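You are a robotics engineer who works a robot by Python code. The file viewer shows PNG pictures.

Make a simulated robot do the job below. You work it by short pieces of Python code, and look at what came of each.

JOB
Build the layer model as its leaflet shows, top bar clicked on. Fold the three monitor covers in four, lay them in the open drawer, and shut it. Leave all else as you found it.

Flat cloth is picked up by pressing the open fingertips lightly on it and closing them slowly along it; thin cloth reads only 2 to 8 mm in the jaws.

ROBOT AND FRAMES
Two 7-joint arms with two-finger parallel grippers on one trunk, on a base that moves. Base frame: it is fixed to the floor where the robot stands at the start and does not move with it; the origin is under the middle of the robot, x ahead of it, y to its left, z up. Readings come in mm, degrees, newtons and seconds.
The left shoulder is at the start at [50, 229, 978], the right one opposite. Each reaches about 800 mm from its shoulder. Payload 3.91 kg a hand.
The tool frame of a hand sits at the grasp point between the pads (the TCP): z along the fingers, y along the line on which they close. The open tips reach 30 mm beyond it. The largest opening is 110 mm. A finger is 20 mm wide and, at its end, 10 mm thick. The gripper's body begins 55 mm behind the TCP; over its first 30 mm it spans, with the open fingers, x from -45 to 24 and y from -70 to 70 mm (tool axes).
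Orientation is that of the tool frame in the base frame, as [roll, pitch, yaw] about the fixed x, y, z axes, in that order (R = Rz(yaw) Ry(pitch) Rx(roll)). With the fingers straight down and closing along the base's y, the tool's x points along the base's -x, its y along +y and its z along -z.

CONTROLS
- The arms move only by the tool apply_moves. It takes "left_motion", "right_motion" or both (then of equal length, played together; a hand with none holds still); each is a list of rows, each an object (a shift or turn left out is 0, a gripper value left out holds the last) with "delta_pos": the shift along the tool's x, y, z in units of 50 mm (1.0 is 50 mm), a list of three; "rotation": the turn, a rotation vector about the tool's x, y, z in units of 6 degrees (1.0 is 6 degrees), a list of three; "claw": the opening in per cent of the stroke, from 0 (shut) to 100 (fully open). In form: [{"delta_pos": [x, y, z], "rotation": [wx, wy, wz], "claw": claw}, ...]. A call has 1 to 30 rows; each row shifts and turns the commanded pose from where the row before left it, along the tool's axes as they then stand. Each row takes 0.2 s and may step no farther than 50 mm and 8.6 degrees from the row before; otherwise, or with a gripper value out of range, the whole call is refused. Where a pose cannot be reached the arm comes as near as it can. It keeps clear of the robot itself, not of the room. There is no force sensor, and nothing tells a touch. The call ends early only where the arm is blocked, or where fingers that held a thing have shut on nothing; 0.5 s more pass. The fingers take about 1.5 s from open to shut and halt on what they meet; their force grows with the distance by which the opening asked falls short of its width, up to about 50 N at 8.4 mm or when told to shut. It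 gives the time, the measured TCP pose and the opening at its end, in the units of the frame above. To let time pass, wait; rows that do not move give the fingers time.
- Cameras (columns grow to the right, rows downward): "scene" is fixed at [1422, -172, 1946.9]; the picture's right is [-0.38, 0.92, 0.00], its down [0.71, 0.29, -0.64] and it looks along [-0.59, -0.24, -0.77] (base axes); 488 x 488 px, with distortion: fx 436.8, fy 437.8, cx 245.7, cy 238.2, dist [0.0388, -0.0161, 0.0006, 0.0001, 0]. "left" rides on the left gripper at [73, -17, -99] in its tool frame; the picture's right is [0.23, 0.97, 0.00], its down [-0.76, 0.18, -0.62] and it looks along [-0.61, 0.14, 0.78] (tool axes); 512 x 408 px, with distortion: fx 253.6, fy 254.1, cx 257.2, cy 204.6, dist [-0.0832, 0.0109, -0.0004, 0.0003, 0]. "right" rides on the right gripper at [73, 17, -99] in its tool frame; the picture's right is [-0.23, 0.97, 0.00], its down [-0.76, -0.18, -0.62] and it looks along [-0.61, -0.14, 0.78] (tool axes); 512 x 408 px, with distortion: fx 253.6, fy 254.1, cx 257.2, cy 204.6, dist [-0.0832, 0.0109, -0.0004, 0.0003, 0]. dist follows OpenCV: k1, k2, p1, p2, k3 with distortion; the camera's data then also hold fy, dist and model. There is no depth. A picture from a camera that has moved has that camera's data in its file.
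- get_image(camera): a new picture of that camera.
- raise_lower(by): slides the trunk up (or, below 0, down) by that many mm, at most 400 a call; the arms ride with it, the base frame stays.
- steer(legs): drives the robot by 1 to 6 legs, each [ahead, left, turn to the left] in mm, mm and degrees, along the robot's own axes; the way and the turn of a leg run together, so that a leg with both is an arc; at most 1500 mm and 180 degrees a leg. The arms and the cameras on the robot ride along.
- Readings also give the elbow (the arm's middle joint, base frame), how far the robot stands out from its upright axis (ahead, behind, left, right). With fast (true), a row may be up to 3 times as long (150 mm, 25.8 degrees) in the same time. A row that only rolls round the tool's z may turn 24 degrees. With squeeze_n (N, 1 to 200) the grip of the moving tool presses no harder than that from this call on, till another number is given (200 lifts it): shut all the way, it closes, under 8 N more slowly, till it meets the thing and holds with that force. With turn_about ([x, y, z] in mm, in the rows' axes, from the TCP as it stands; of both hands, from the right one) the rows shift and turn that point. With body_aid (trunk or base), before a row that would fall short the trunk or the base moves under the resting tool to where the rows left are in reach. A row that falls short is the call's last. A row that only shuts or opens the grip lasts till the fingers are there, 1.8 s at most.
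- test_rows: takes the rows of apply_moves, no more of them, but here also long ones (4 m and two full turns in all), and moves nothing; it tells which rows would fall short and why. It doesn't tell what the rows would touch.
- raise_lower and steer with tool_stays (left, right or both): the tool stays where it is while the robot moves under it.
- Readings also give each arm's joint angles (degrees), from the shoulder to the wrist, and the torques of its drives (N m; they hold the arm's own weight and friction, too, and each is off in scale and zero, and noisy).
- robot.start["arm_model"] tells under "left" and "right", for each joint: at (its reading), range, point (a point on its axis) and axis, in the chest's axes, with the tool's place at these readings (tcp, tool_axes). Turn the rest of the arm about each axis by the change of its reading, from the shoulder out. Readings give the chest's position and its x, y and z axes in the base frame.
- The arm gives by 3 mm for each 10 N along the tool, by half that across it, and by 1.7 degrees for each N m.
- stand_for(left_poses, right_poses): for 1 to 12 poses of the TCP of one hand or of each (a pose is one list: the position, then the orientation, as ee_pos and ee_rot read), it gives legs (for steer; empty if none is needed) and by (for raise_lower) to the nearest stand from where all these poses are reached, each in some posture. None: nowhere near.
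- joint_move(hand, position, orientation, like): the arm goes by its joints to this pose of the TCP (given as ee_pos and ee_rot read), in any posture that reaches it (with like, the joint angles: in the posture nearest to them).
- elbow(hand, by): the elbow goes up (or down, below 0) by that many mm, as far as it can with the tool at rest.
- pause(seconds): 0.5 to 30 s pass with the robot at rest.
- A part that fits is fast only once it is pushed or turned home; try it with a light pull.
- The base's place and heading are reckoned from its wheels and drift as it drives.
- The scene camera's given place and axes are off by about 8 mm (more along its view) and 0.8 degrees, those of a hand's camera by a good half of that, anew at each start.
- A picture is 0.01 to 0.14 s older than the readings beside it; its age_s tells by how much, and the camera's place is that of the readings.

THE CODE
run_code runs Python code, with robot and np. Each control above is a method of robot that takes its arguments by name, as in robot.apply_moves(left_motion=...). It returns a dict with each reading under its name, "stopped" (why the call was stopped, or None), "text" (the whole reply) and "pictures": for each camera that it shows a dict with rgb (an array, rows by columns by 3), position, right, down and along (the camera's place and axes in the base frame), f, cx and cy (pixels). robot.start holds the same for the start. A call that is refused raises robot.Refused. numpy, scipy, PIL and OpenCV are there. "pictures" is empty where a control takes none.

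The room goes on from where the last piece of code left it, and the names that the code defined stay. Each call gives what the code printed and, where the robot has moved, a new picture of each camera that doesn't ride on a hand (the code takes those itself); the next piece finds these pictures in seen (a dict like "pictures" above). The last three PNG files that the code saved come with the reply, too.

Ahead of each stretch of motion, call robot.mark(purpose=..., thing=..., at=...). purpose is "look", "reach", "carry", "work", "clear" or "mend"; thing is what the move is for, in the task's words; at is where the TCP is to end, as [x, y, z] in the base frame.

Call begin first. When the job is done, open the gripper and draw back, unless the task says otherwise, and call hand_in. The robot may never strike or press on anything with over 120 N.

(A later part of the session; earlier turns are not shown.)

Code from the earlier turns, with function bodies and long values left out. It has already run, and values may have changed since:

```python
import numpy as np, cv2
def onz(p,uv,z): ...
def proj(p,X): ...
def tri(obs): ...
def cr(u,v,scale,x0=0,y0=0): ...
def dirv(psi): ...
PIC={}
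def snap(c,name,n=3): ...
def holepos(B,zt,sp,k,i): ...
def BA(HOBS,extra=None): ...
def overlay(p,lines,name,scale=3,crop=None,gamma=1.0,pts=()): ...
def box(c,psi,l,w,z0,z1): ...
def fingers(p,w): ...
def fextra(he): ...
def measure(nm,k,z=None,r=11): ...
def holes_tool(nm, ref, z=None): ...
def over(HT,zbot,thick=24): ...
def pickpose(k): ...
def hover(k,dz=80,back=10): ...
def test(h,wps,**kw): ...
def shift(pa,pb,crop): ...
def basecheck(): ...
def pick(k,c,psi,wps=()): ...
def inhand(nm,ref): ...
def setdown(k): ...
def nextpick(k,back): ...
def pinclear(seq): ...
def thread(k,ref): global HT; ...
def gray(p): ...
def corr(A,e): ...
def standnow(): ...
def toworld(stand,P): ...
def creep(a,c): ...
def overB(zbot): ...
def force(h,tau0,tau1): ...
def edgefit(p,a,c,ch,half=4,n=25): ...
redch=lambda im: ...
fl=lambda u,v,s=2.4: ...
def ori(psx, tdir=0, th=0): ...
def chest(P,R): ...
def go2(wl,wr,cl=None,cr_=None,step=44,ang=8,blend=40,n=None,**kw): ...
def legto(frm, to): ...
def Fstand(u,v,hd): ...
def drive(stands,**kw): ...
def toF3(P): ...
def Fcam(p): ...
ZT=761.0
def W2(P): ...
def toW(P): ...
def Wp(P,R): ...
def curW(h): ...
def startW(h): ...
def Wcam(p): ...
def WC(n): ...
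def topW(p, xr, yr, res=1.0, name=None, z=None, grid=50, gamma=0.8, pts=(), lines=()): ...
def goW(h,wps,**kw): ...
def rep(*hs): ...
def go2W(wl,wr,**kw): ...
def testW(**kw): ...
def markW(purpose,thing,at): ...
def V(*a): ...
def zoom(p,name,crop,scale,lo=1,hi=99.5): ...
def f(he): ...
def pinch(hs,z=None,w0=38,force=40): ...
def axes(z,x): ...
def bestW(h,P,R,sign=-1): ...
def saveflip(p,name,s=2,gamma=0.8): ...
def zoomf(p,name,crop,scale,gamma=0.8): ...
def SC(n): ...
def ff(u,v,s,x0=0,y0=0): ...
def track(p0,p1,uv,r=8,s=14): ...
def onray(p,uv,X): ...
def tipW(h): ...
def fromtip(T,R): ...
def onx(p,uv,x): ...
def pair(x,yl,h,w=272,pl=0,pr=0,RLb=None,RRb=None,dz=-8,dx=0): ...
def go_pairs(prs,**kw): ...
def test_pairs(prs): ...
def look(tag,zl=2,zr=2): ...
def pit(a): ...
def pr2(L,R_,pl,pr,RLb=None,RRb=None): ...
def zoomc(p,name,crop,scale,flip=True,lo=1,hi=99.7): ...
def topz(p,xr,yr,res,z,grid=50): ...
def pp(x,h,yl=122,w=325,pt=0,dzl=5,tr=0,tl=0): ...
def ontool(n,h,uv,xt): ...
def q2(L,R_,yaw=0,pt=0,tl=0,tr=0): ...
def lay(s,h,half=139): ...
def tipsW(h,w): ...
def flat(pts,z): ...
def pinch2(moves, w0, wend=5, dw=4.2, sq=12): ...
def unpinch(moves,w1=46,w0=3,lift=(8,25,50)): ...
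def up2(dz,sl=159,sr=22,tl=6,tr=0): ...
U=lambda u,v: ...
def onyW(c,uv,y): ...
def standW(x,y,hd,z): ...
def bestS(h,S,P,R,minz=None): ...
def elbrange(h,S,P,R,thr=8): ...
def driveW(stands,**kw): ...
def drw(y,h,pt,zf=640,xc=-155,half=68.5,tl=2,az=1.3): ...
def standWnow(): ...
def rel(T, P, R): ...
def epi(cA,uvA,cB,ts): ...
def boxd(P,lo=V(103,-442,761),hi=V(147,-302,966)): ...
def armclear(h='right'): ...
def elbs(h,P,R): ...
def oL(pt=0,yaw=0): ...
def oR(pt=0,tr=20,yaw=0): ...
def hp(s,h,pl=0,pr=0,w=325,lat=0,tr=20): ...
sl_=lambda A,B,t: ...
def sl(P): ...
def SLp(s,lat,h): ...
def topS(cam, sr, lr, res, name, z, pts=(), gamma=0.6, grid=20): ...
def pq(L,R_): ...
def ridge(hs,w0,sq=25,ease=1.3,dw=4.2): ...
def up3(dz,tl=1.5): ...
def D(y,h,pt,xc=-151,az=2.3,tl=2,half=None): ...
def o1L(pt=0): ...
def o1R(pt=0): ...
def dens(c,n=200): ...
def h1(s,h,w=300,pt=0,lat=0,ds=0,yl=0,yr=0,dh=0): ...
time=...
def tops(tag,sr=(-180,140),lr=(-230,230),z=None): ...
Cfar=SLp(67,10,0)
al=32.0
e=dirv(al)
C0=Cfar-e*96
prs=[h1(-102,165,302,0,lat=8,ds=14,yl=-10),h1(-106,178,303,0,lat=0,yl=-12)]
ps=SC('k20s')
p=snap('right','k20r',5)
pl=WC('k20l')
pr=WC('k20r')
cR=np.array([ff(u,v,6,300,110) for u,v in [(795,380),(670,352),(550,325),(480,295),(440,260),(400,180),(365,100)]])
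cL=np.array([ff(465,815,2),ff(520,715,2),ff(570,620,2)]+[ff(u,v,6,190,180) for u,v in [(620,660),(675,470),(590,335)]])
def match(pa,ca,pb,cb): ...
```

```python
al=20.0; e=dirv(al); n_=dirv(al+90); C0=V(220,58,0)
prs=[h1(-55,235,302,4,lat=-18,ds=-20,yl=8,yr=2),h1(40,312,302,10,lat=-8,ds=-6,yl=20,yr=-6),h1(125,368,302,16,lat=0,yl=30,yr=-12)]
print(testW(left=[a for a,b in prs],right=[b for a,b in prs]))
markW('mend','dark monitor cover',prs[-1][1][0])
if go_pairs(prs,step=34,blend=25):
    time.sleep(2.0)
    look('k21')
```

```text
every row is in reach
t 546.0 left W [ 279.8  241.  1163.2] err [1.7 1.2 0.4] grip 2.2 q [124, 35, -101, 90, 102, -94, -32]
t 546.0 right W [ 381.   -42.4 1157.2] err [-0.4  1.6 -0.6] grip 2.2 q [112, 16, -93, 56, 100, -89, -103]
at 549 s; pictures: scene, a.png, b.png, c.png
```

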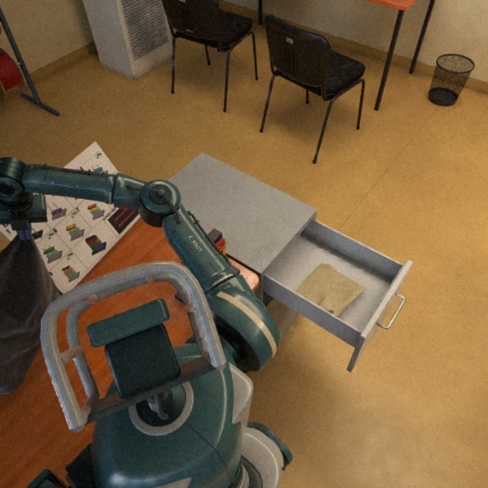

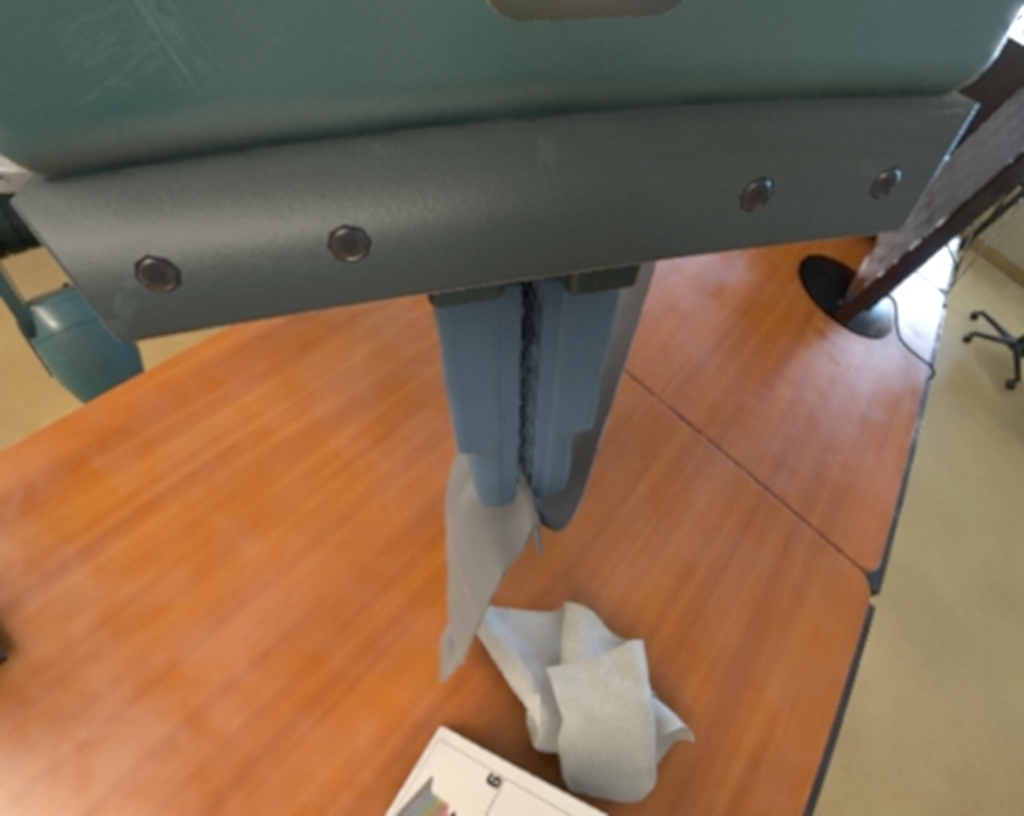

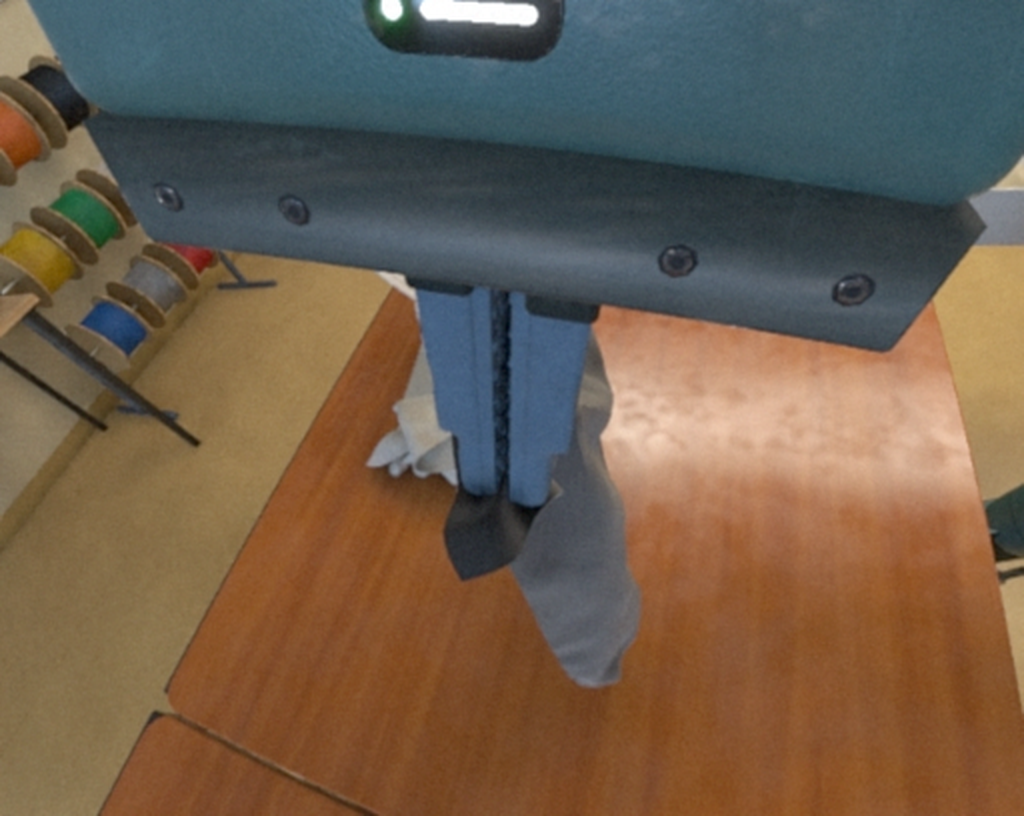

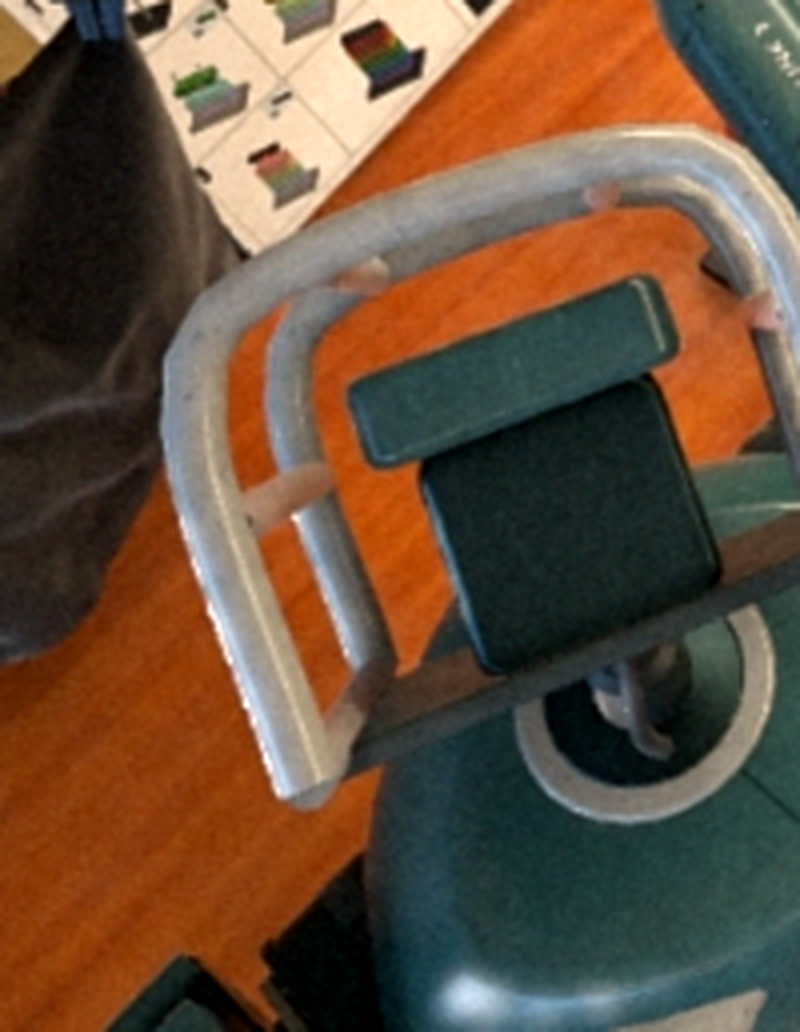

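```python
pl=WC('k21l'); pr=WC('k21r'); ps=SC('k21s')
for z in (30,60,90):
    print(z,[sl(onz(pl,ff(*uv,2),ZT+z)).tolist() for uv in [(582,686),(618,682),(640,610),(625,520),(603,435),(612,410)]],sl(onz(pr,ff(442,683,2),ZT+z)))
    print('   scene',[sl(onz(ps,cr(*uv,4,0,230),ZT+z)).tolist() for uv in [(0,665),(50,648),(90,612),(112,560),(160,470)]])
zoomf(PIC['k21l'],'b.png',(200,140,360,360),5,0.6)
```

```text
30 [[158.0, 158.0, 30.0], [127.0, 157.0, 30.0], [100.0, 102.0, 30.0], [98.0, 15.0, 30.0], [104.0, -87.0, 30.0], [89.0, -119.0, 30.0]] [ 165. -170.   30.]
   scene [[164.0, 131.0, 30.0], [139.0, 112.0, 30.0], [128.0, 84.0, 30.0], [136.0, 49.0, 30.0], [143.0, -18.0, 30.0]]
60 [[154.0, 162.0, 60.0], [125.0, 162.0, 60.0], [99.0, 110.0, 60.0], [98.0, 29.0, 60.0], [104.0, -67.0, 60.0], [90.0, -96.0, 60.0]] [ 162. -173.   60.]
   scene [[144.0, 137.0, 60.0], [120.0, 119.0, 60.0], [110.0, 91.0, 60.0], [117.0, 57.0, 60.0], [124.0, -9.0, 60.0]]
90 [[150.0, 167.0, 90.0], [123.0, 167.0, 90.0], [99.0, 118.0, 90.0], [98.0, 43.0, 90.0], [103.0, -47.0, 90.0], [90.0, -74.0, 90.0]] [ 158. -177.   90.]
   scene [[125.0, 143.0, 90.0], [101.0, 125.0, 90.0], [91.0, 98.0, 90.0], [98.0, 65.0, 90.0], [105.0, 1.0, 90.0]]
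at 549 s; pictures: b.png
```

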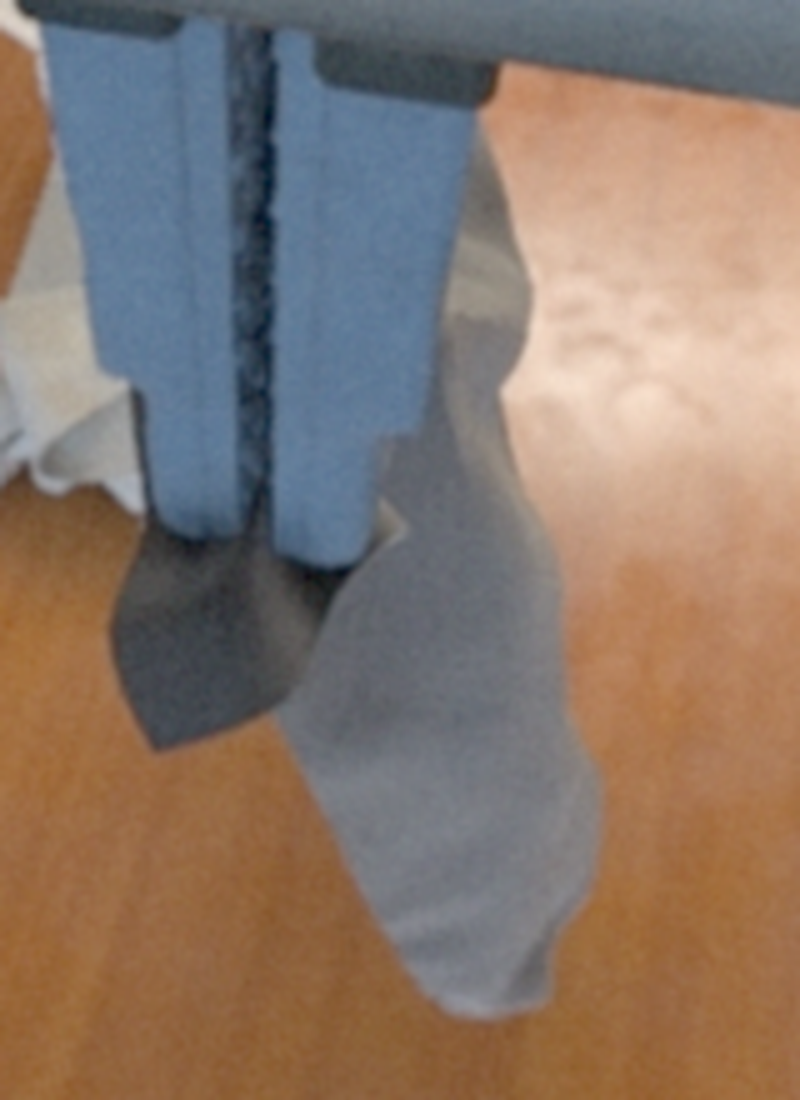

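```python
prs=[h1(128,336,302,16,lat=4,yl=30,yr=-12,dh=-8),h1(108,316,302,15,lat=3,yl=30,yr=-12,dh=-10),h1(58,292,302,13,yl=30,yr=-12,dh=-8),h1(8,258,302,11,yl=30,yr=-12,dh=-4),h1(-55,203,302,8,yl=27,yr=-10),h1(-112,152,302,5,yl=22,yr=-8)]
print(testW(left=[a for a,b in prs],right=[b for a,b in prs]))
markW('work','dark monitor cover',prs[-1][1][0])
if go_pairs(prs,step=26,blend=20):
    print(armclear('right'))
    look('k22'); tops('k22',(-160,160))
```

```text
every row is in reach
t 553.5 left W [ 61.7 161.3 948.2] err [1.1 0.6 0.3] grip 2.2 q [109, 32, -110, 137, 89, -74, 10]
t 553.5 right W [ 163.9 -122.2  942.3] err [-0.   0.9 -0.6] grip 2.2 q [101, 51, -106, 122, 88, -76, -78]
(array([  23., -397., 1183.]), 167)
at 554 s; pictures: scene, a.png, b.png, c.png
```

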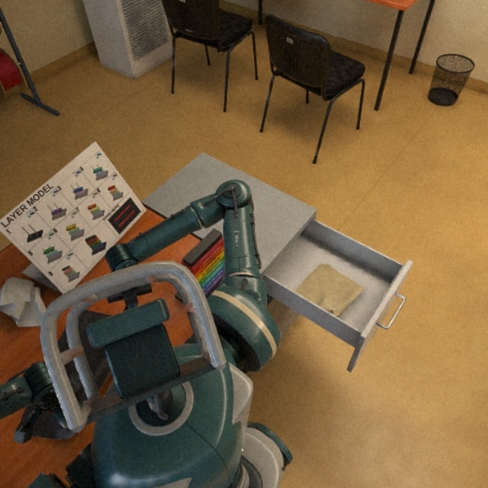

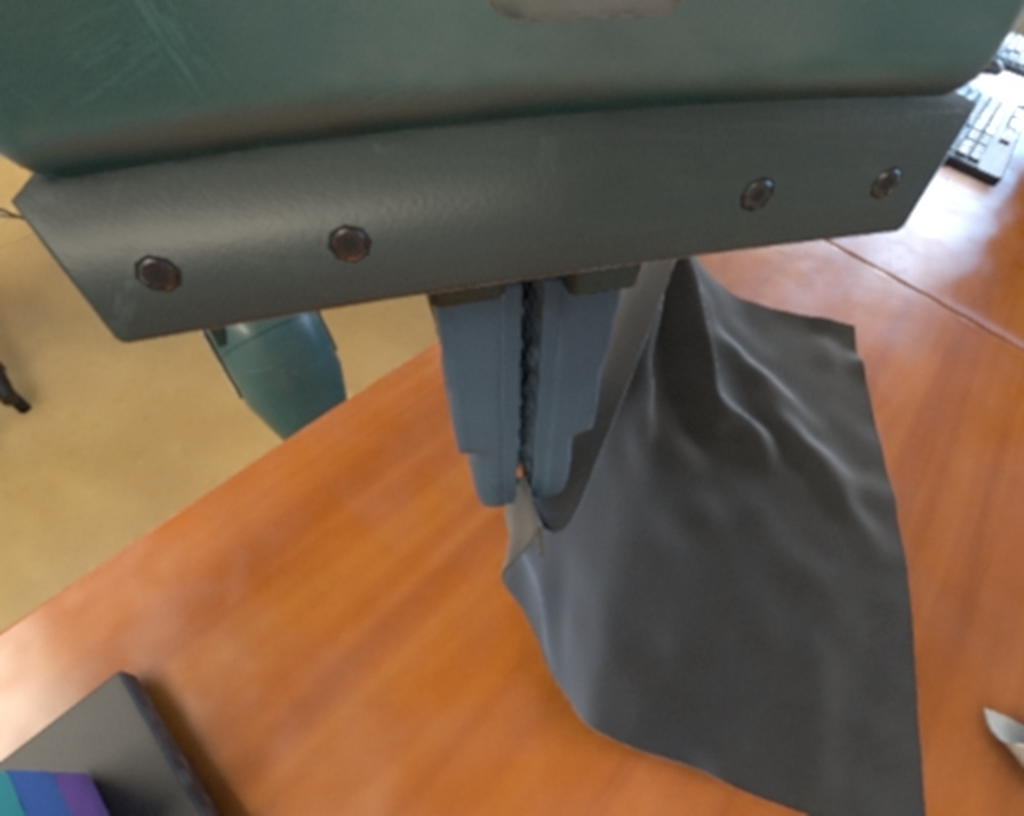

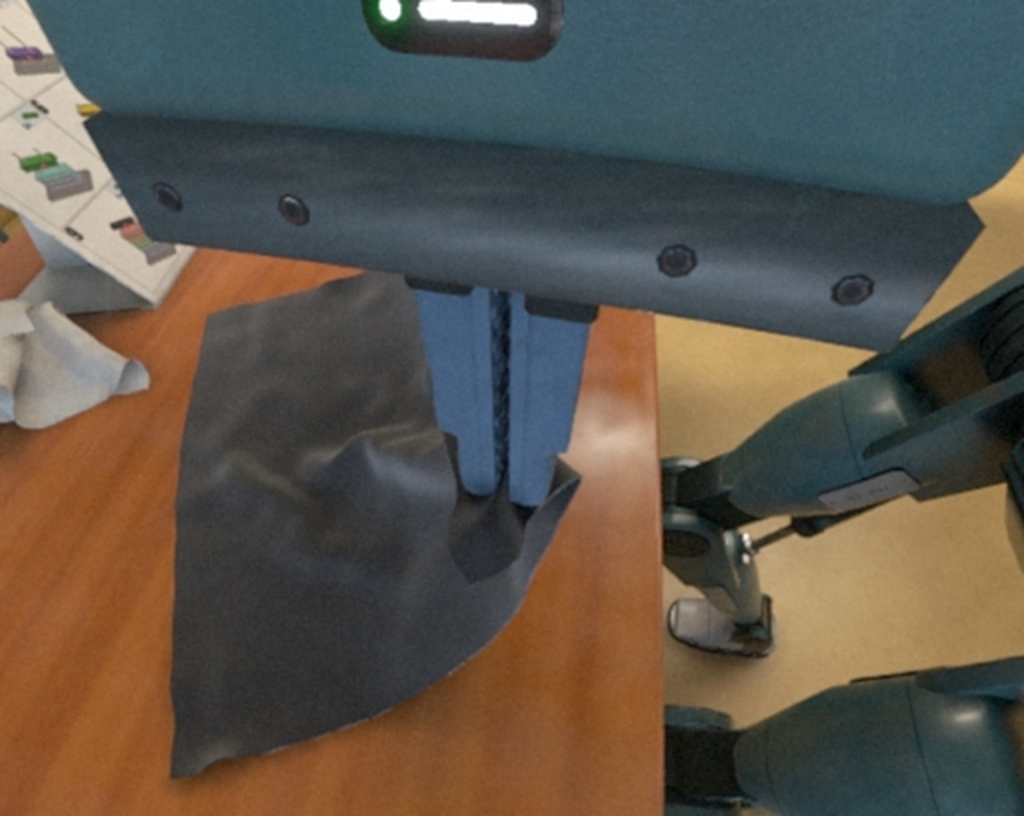

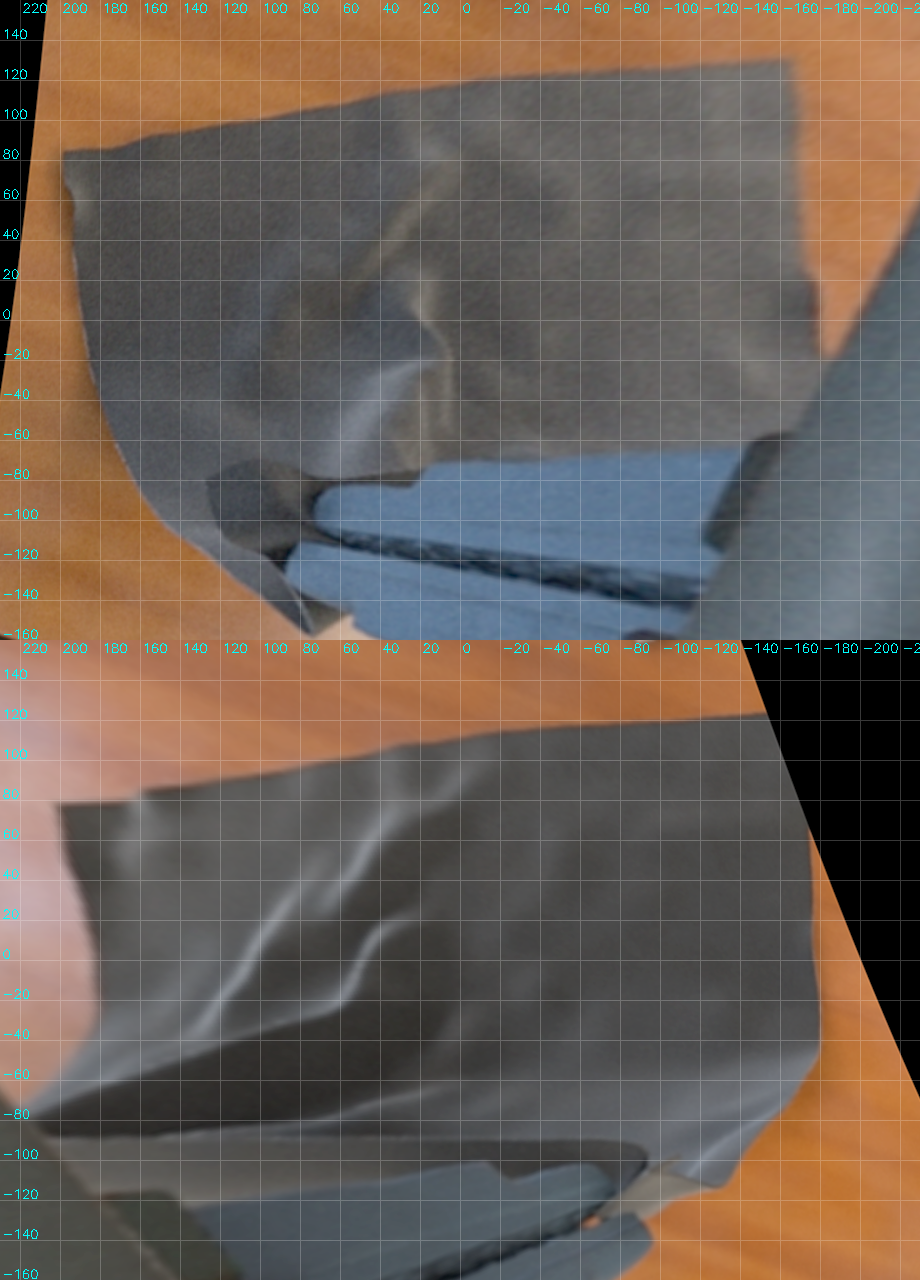

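```python
Cfar=SLp(116,16,0); al=27.0; e=dirv(al); n_=dirv(al+90); C0=Cfar-e*96; C0[2]=0
print(C0,[sl(tipW(h)) for h in ('left','right')])
prs=[h1(-98,150,302,4,lat=2,ds=5,yl=12,yr=-10),h1(-60,122,302,3,yl=9,yr=-7),h1(-12,80,302,2,yl=5,yr=-4),h1(28,42,302,0,yl=2,yr=-1)]
print(testW(left=[a for a,b in prs],right=[b for a,b in prs]))
markW('work','dark monitor cover',h1(60,6)[1][0])
if go_pairs(prs,step=24,blend=20):
    print(armclear('right'))
    look('k23'); tops('k23',(-160,160))
```

```text
[238.   69.1   0. ] [array([-114.,  162.,  157.]), array([-151., -138.,  152.])]
every row is in reach
t 557.0 left W [195.8 216.5 838.5] err [1.4 0.1 0.5] grip 2.2 q [95, 37, -118, 106, 86, -65, -36]
t 557.0 right W [331.9 -52.1 833.1] err [0.4 0.6 0.1] grip 2.2 q [85, 17, -107, 64, 94, -71, -115]
(array([ 118., -243., 1116.]), 156)
at 557 s; pictures: scene, a.png, b.png, c.png
```

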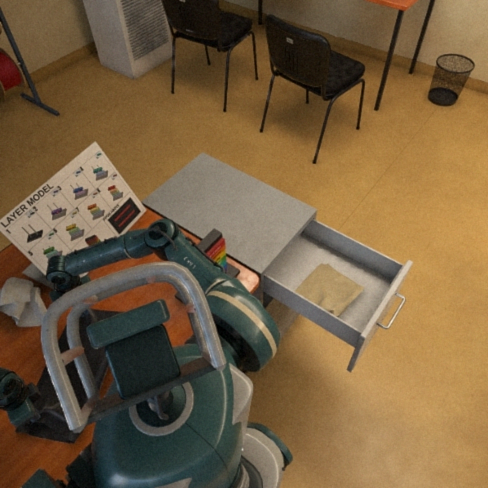

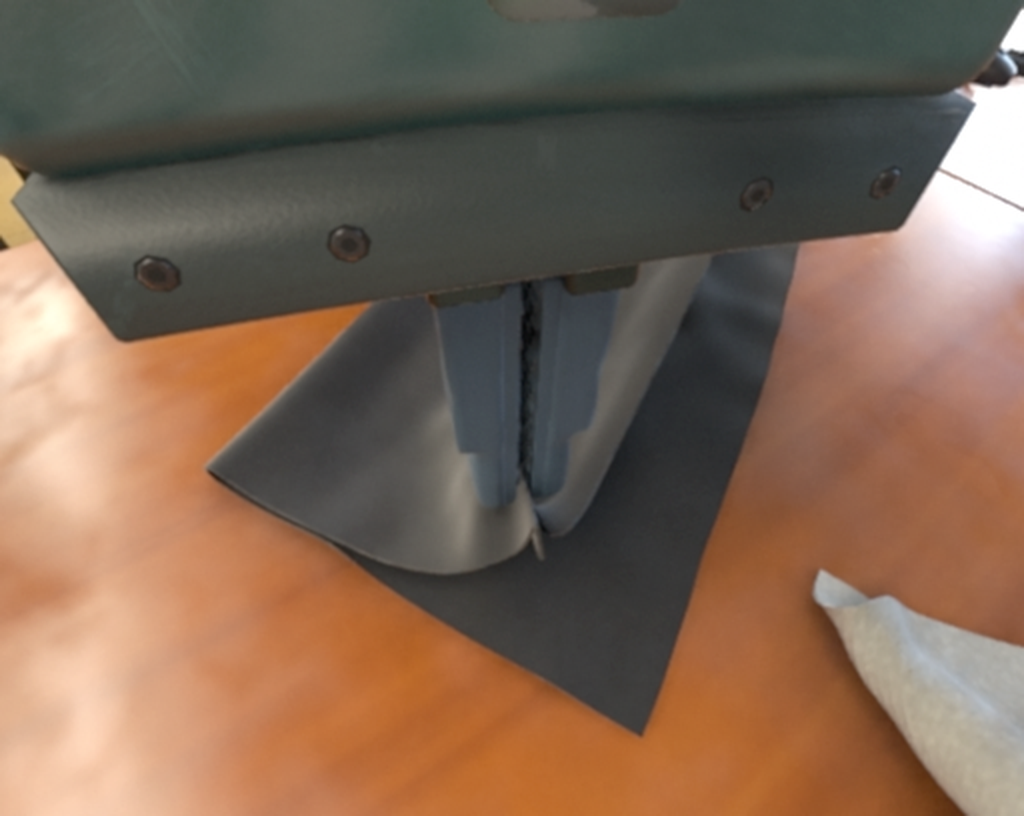

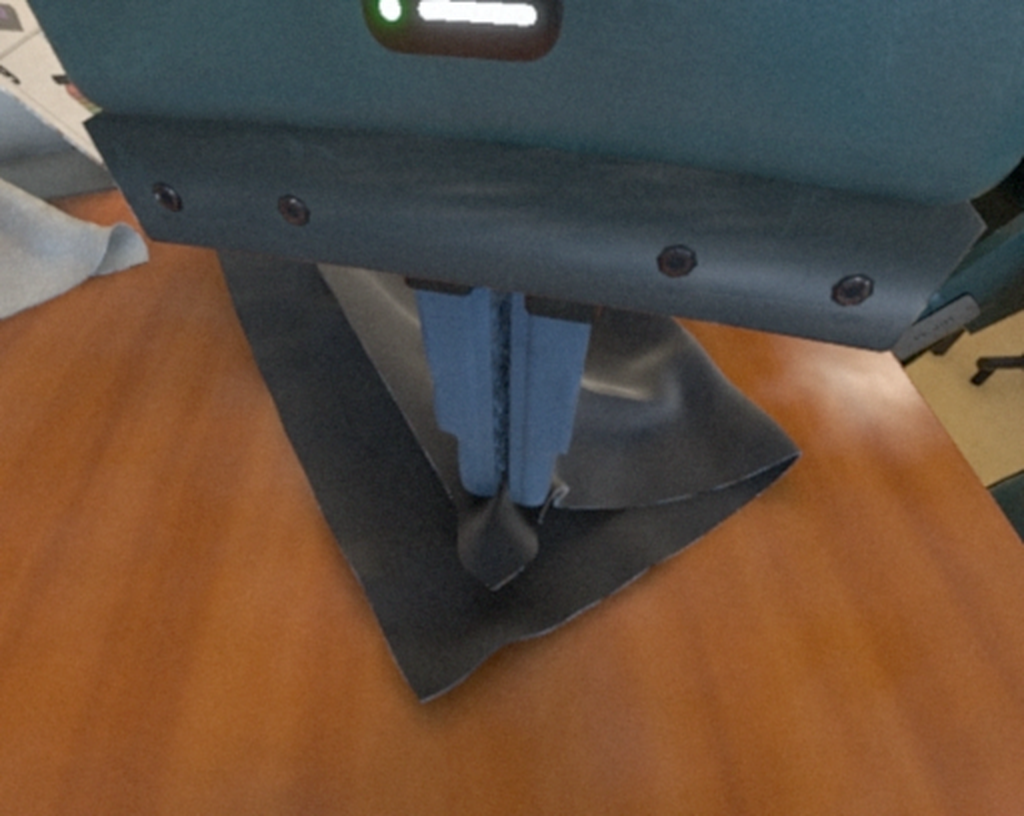

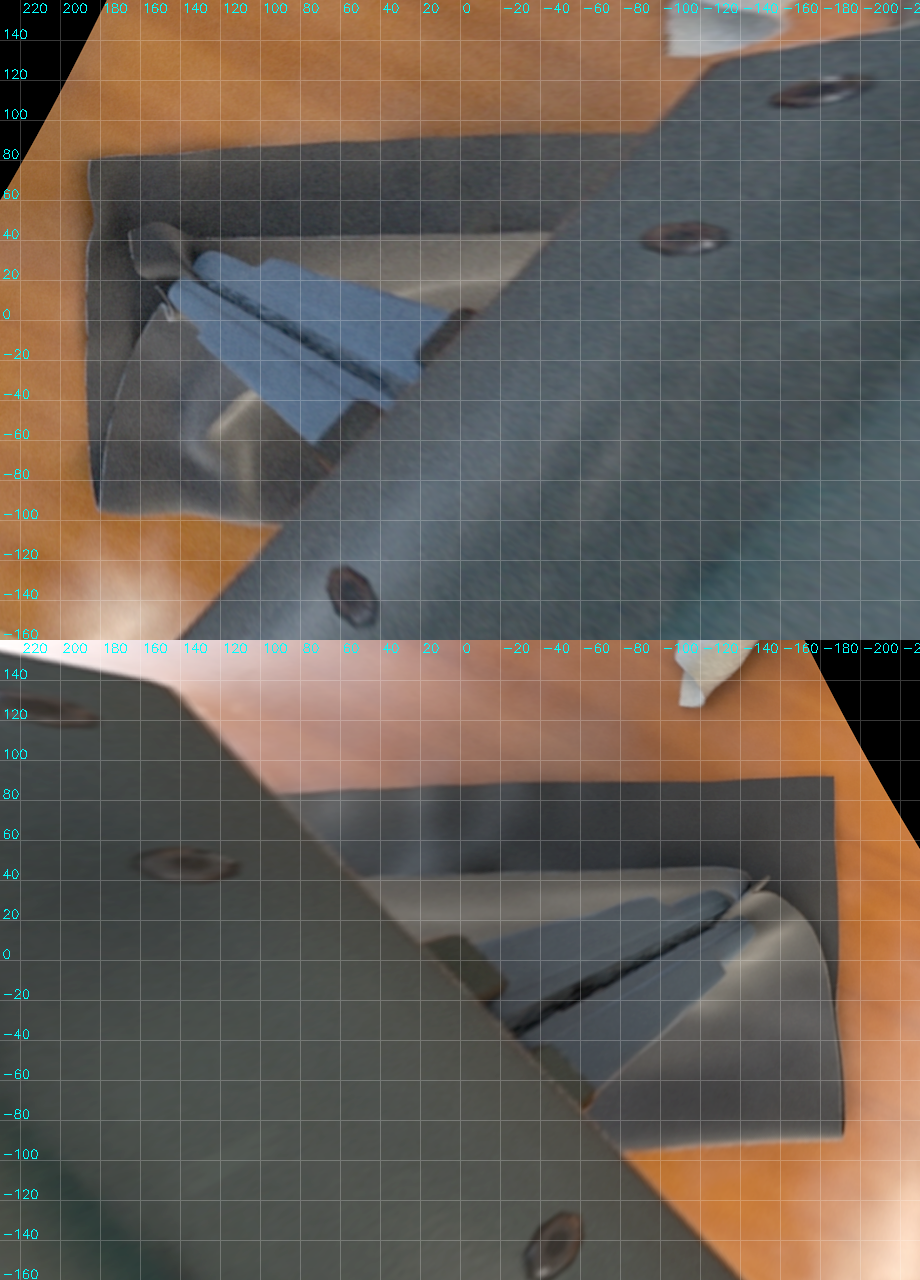

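```python
prs=[h1(42,24,302,0,ds=-2),h1(52,9,302,0,ds=-3),h1(51,4.5,302,0,ds=-3)]
markW('work','dark monitor cover',prs[-1][1][0])
if go_pairs(prs,step=14,blend=8):
    markW('clear','dark monitor cover',prs[-1][1][0]+V(0,0,70))
    unpinch({'left':None,'right':None},w1=40,lift=(10,35,75))
    look('k24'); tops('k24',(-160,160))
```

```text
t 558.7 left W [213.2 225.9 801.3] err [0.9 0.5 0.8] grip 2.2 q [90, 35, -120, 99, 85, -60, -42]
t 558.7 right W [355.2 -40.  798.3] err [0.5 0.9 2.8] grip 2.2 q [80, 10, -106, 48, 94, -70, -124]
t 562.0 left W [213.  226.5 876.4] err [0.8 1.  0.9] grip 40.3 q [100, 38, -118, 105, 92, -68, -43]
t 562.0 right W [354.8 -40.5 869.8] err [ 0.1  0.4 -0.7] grip 40.3 q [88, 13, -105, 56, 96, -76, -120]
at 562 s; pictures: scene, a.png, b.png, c.png
```

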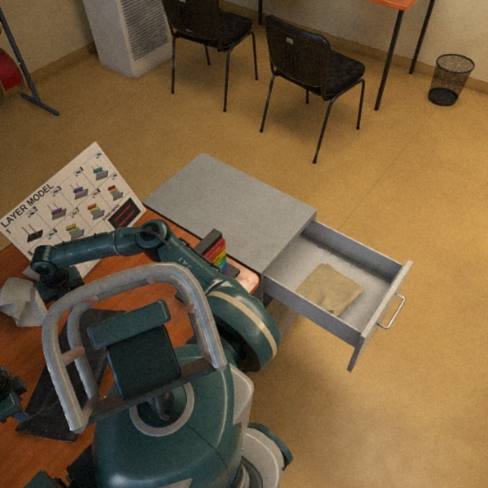

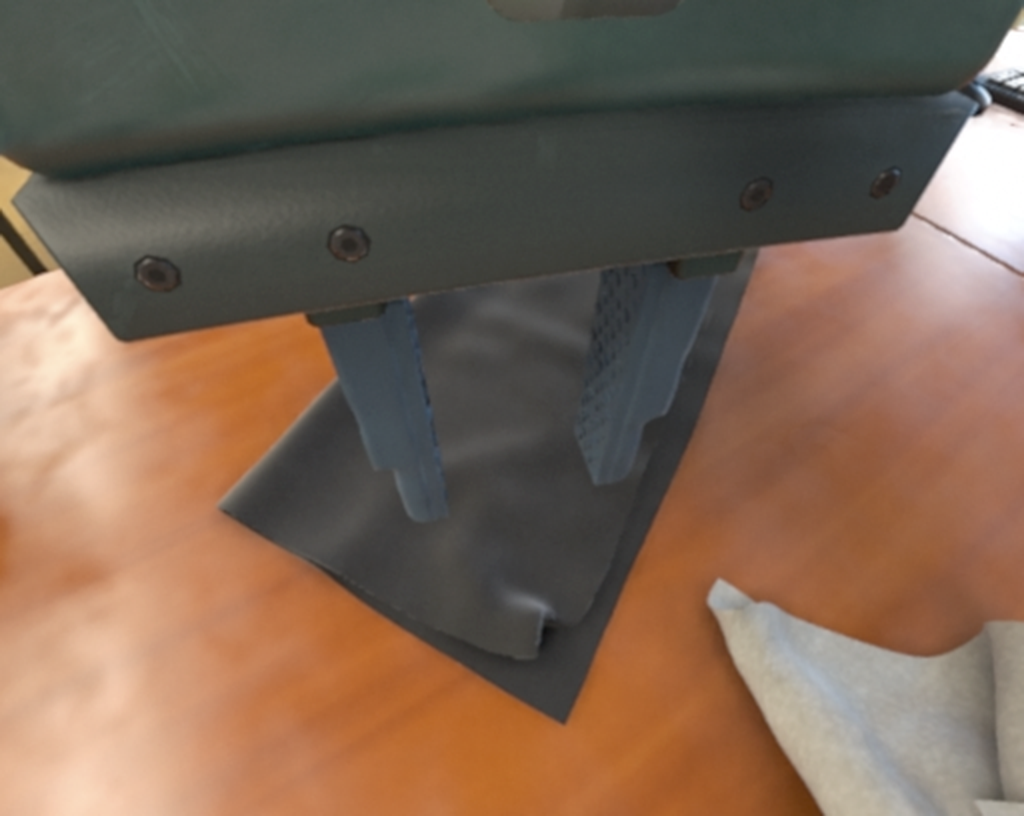

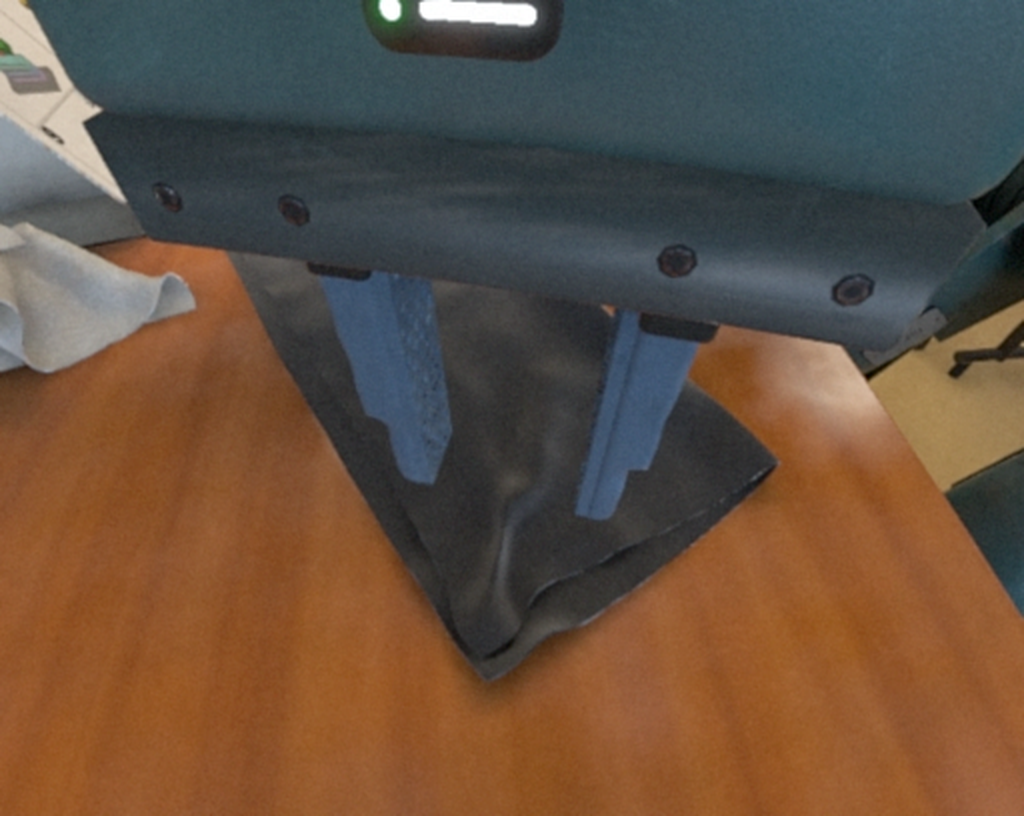

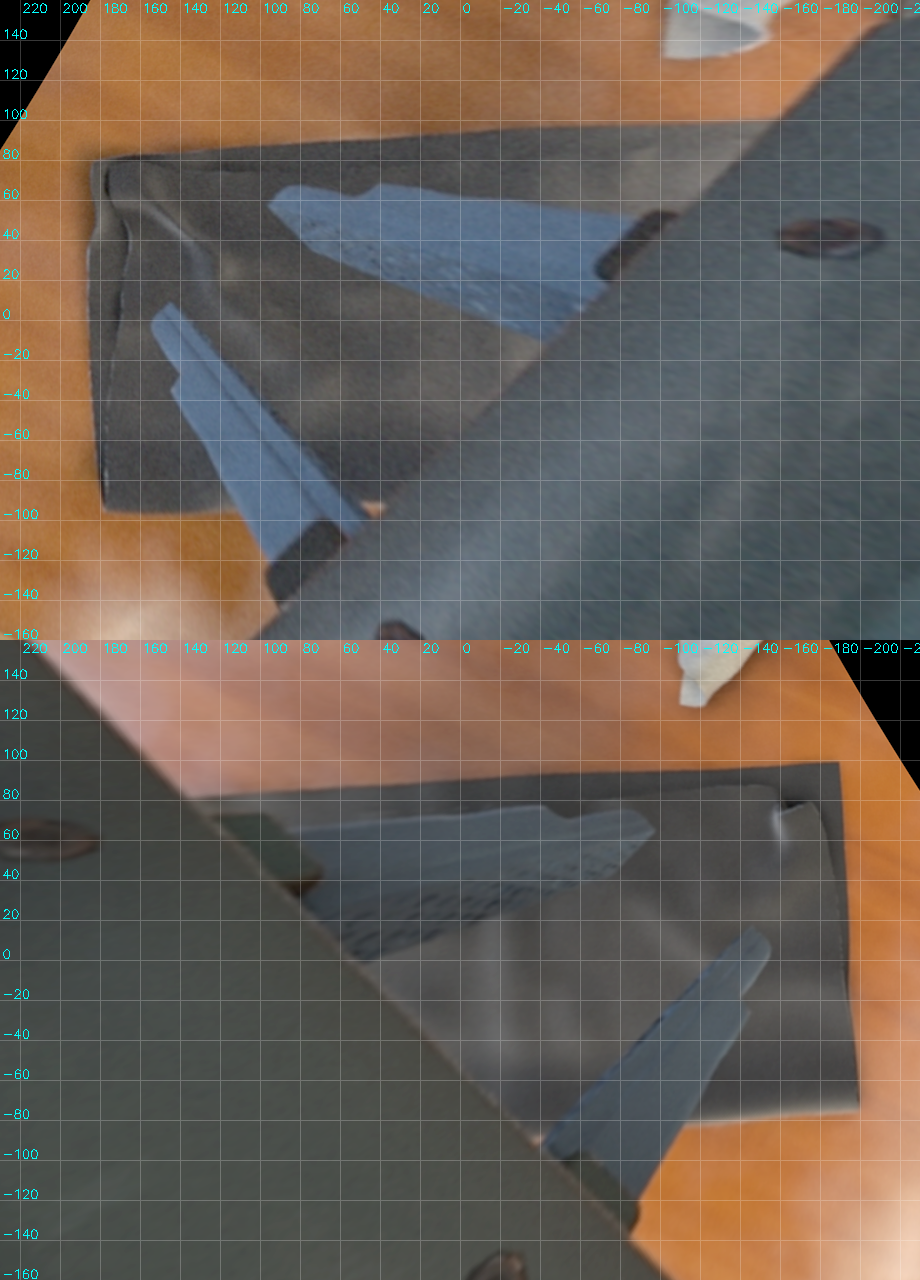

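```python
Cm=SLp(1.5,-6,0); al=29.5; e=dirv(al); n_=dirv(al+90); C0=Cm.copy(); C0[2]=0
RLv=ori(al); RRv=ori(al+180)
wl=[(SLp(80,70,115),ori(al+20)),fromtip(SLp(85,0,55),RLv)]
wr=[(SLp(-15,-95,120),ori(al-115)),fromtip(SLp(-68,0,50),RRv)]
print(testW(left=wl,right=wr))
markW('reach','dark monitor cover',SLp(85,0,35))
if go2W(wl,wr,cl=54,cr_=54):
    print(armclear('right'))
    look('k25'); tops('k25',(-140,140))
```

```text
every row is in reach
t 566.3 left W [316.6 106.9 846.7] err [0.6 0.6 0.7] grip 54.4 q [88, 10, -110, 63, 98, -71, -97]
t 566.3 right W [181.8  31.  840.9] err [-1.1  0.  -0.1] grip 54.4 q [90, 17, -111, 98, 87, -69, 52]
(array([ 120., -242., 1140.]), 180)
at 566 s; pictures: scene, a.png, b.png, c.png
```

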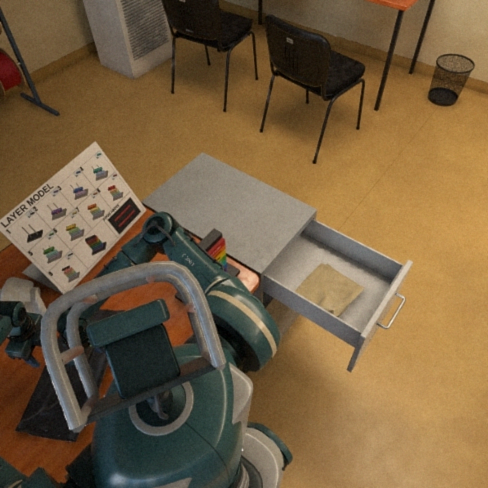

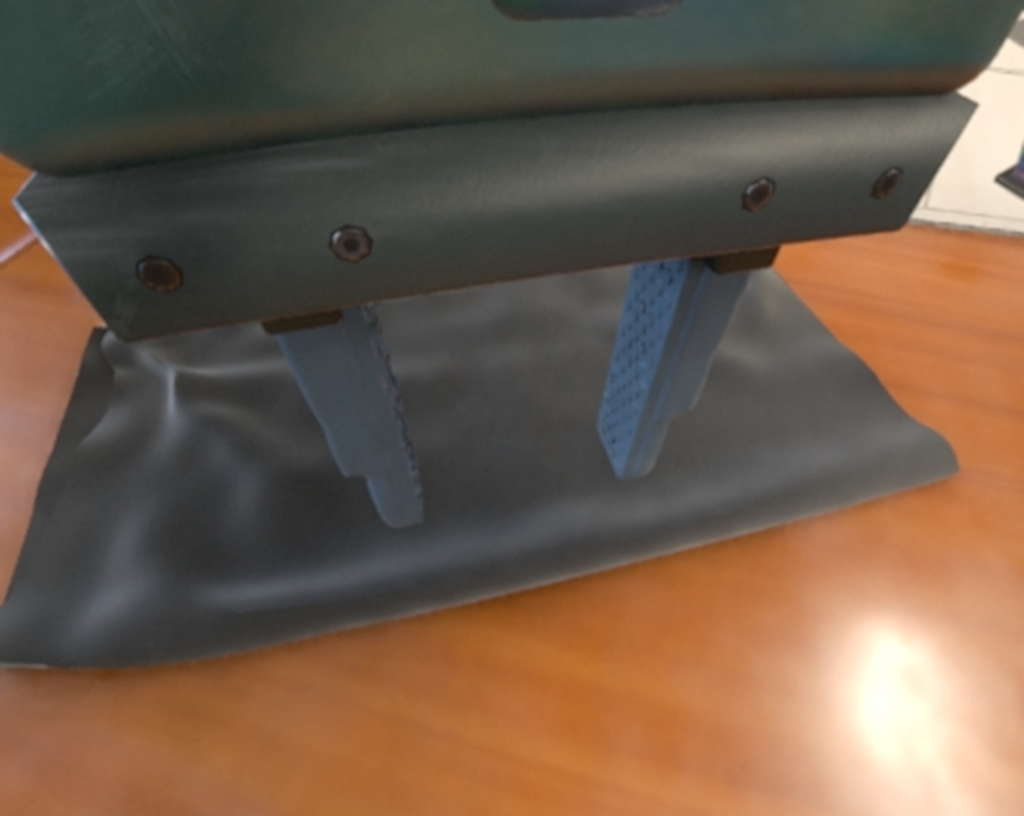

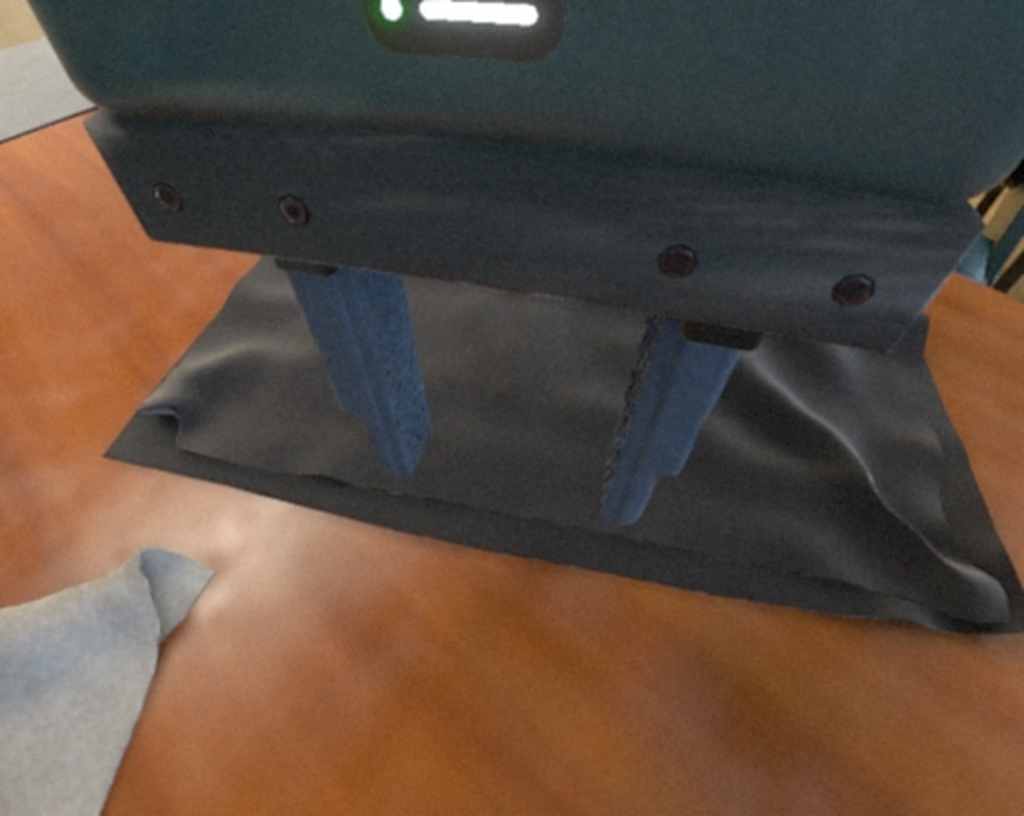

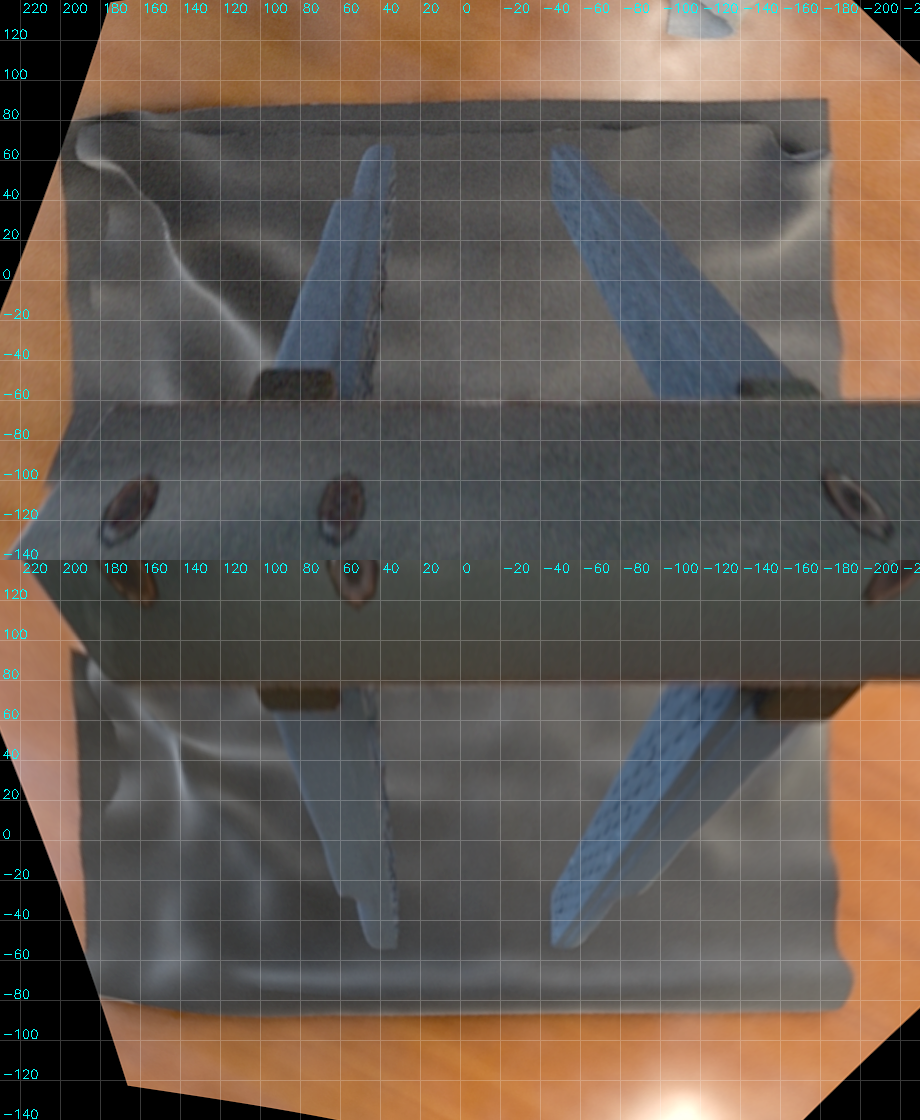

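```python
def pz(s,lat,z): P=SLp(s,lat,0); P[2]=z; return P
wl=[(pz(87.5,6,812),RLv),(pz(87.5,6,799),RLv),(pz(87.5,6,793.0),RLv)]
wr=[(pz(-64,1,808),RRv),(pz(-64,1,795),RRv),(pz(-64,1,789.0),RRv)]
go2W(wl,wr)
look('k26')
```

```text
t 567.3 left W [316.4 112.7 795.6] err [ 1.1 -0.1  2.6] grip 54.4 q [82, 8, -112, 59, 96, -67, -99]
t 567.3 right W [186.1  34.4 790.8] err [0.3 0.6 1.8] grip 54.0 q [85, 14, -115, 92, 83, -64, 50]
at 567 s; pictures: scene, a.png, b.png, c.png
```

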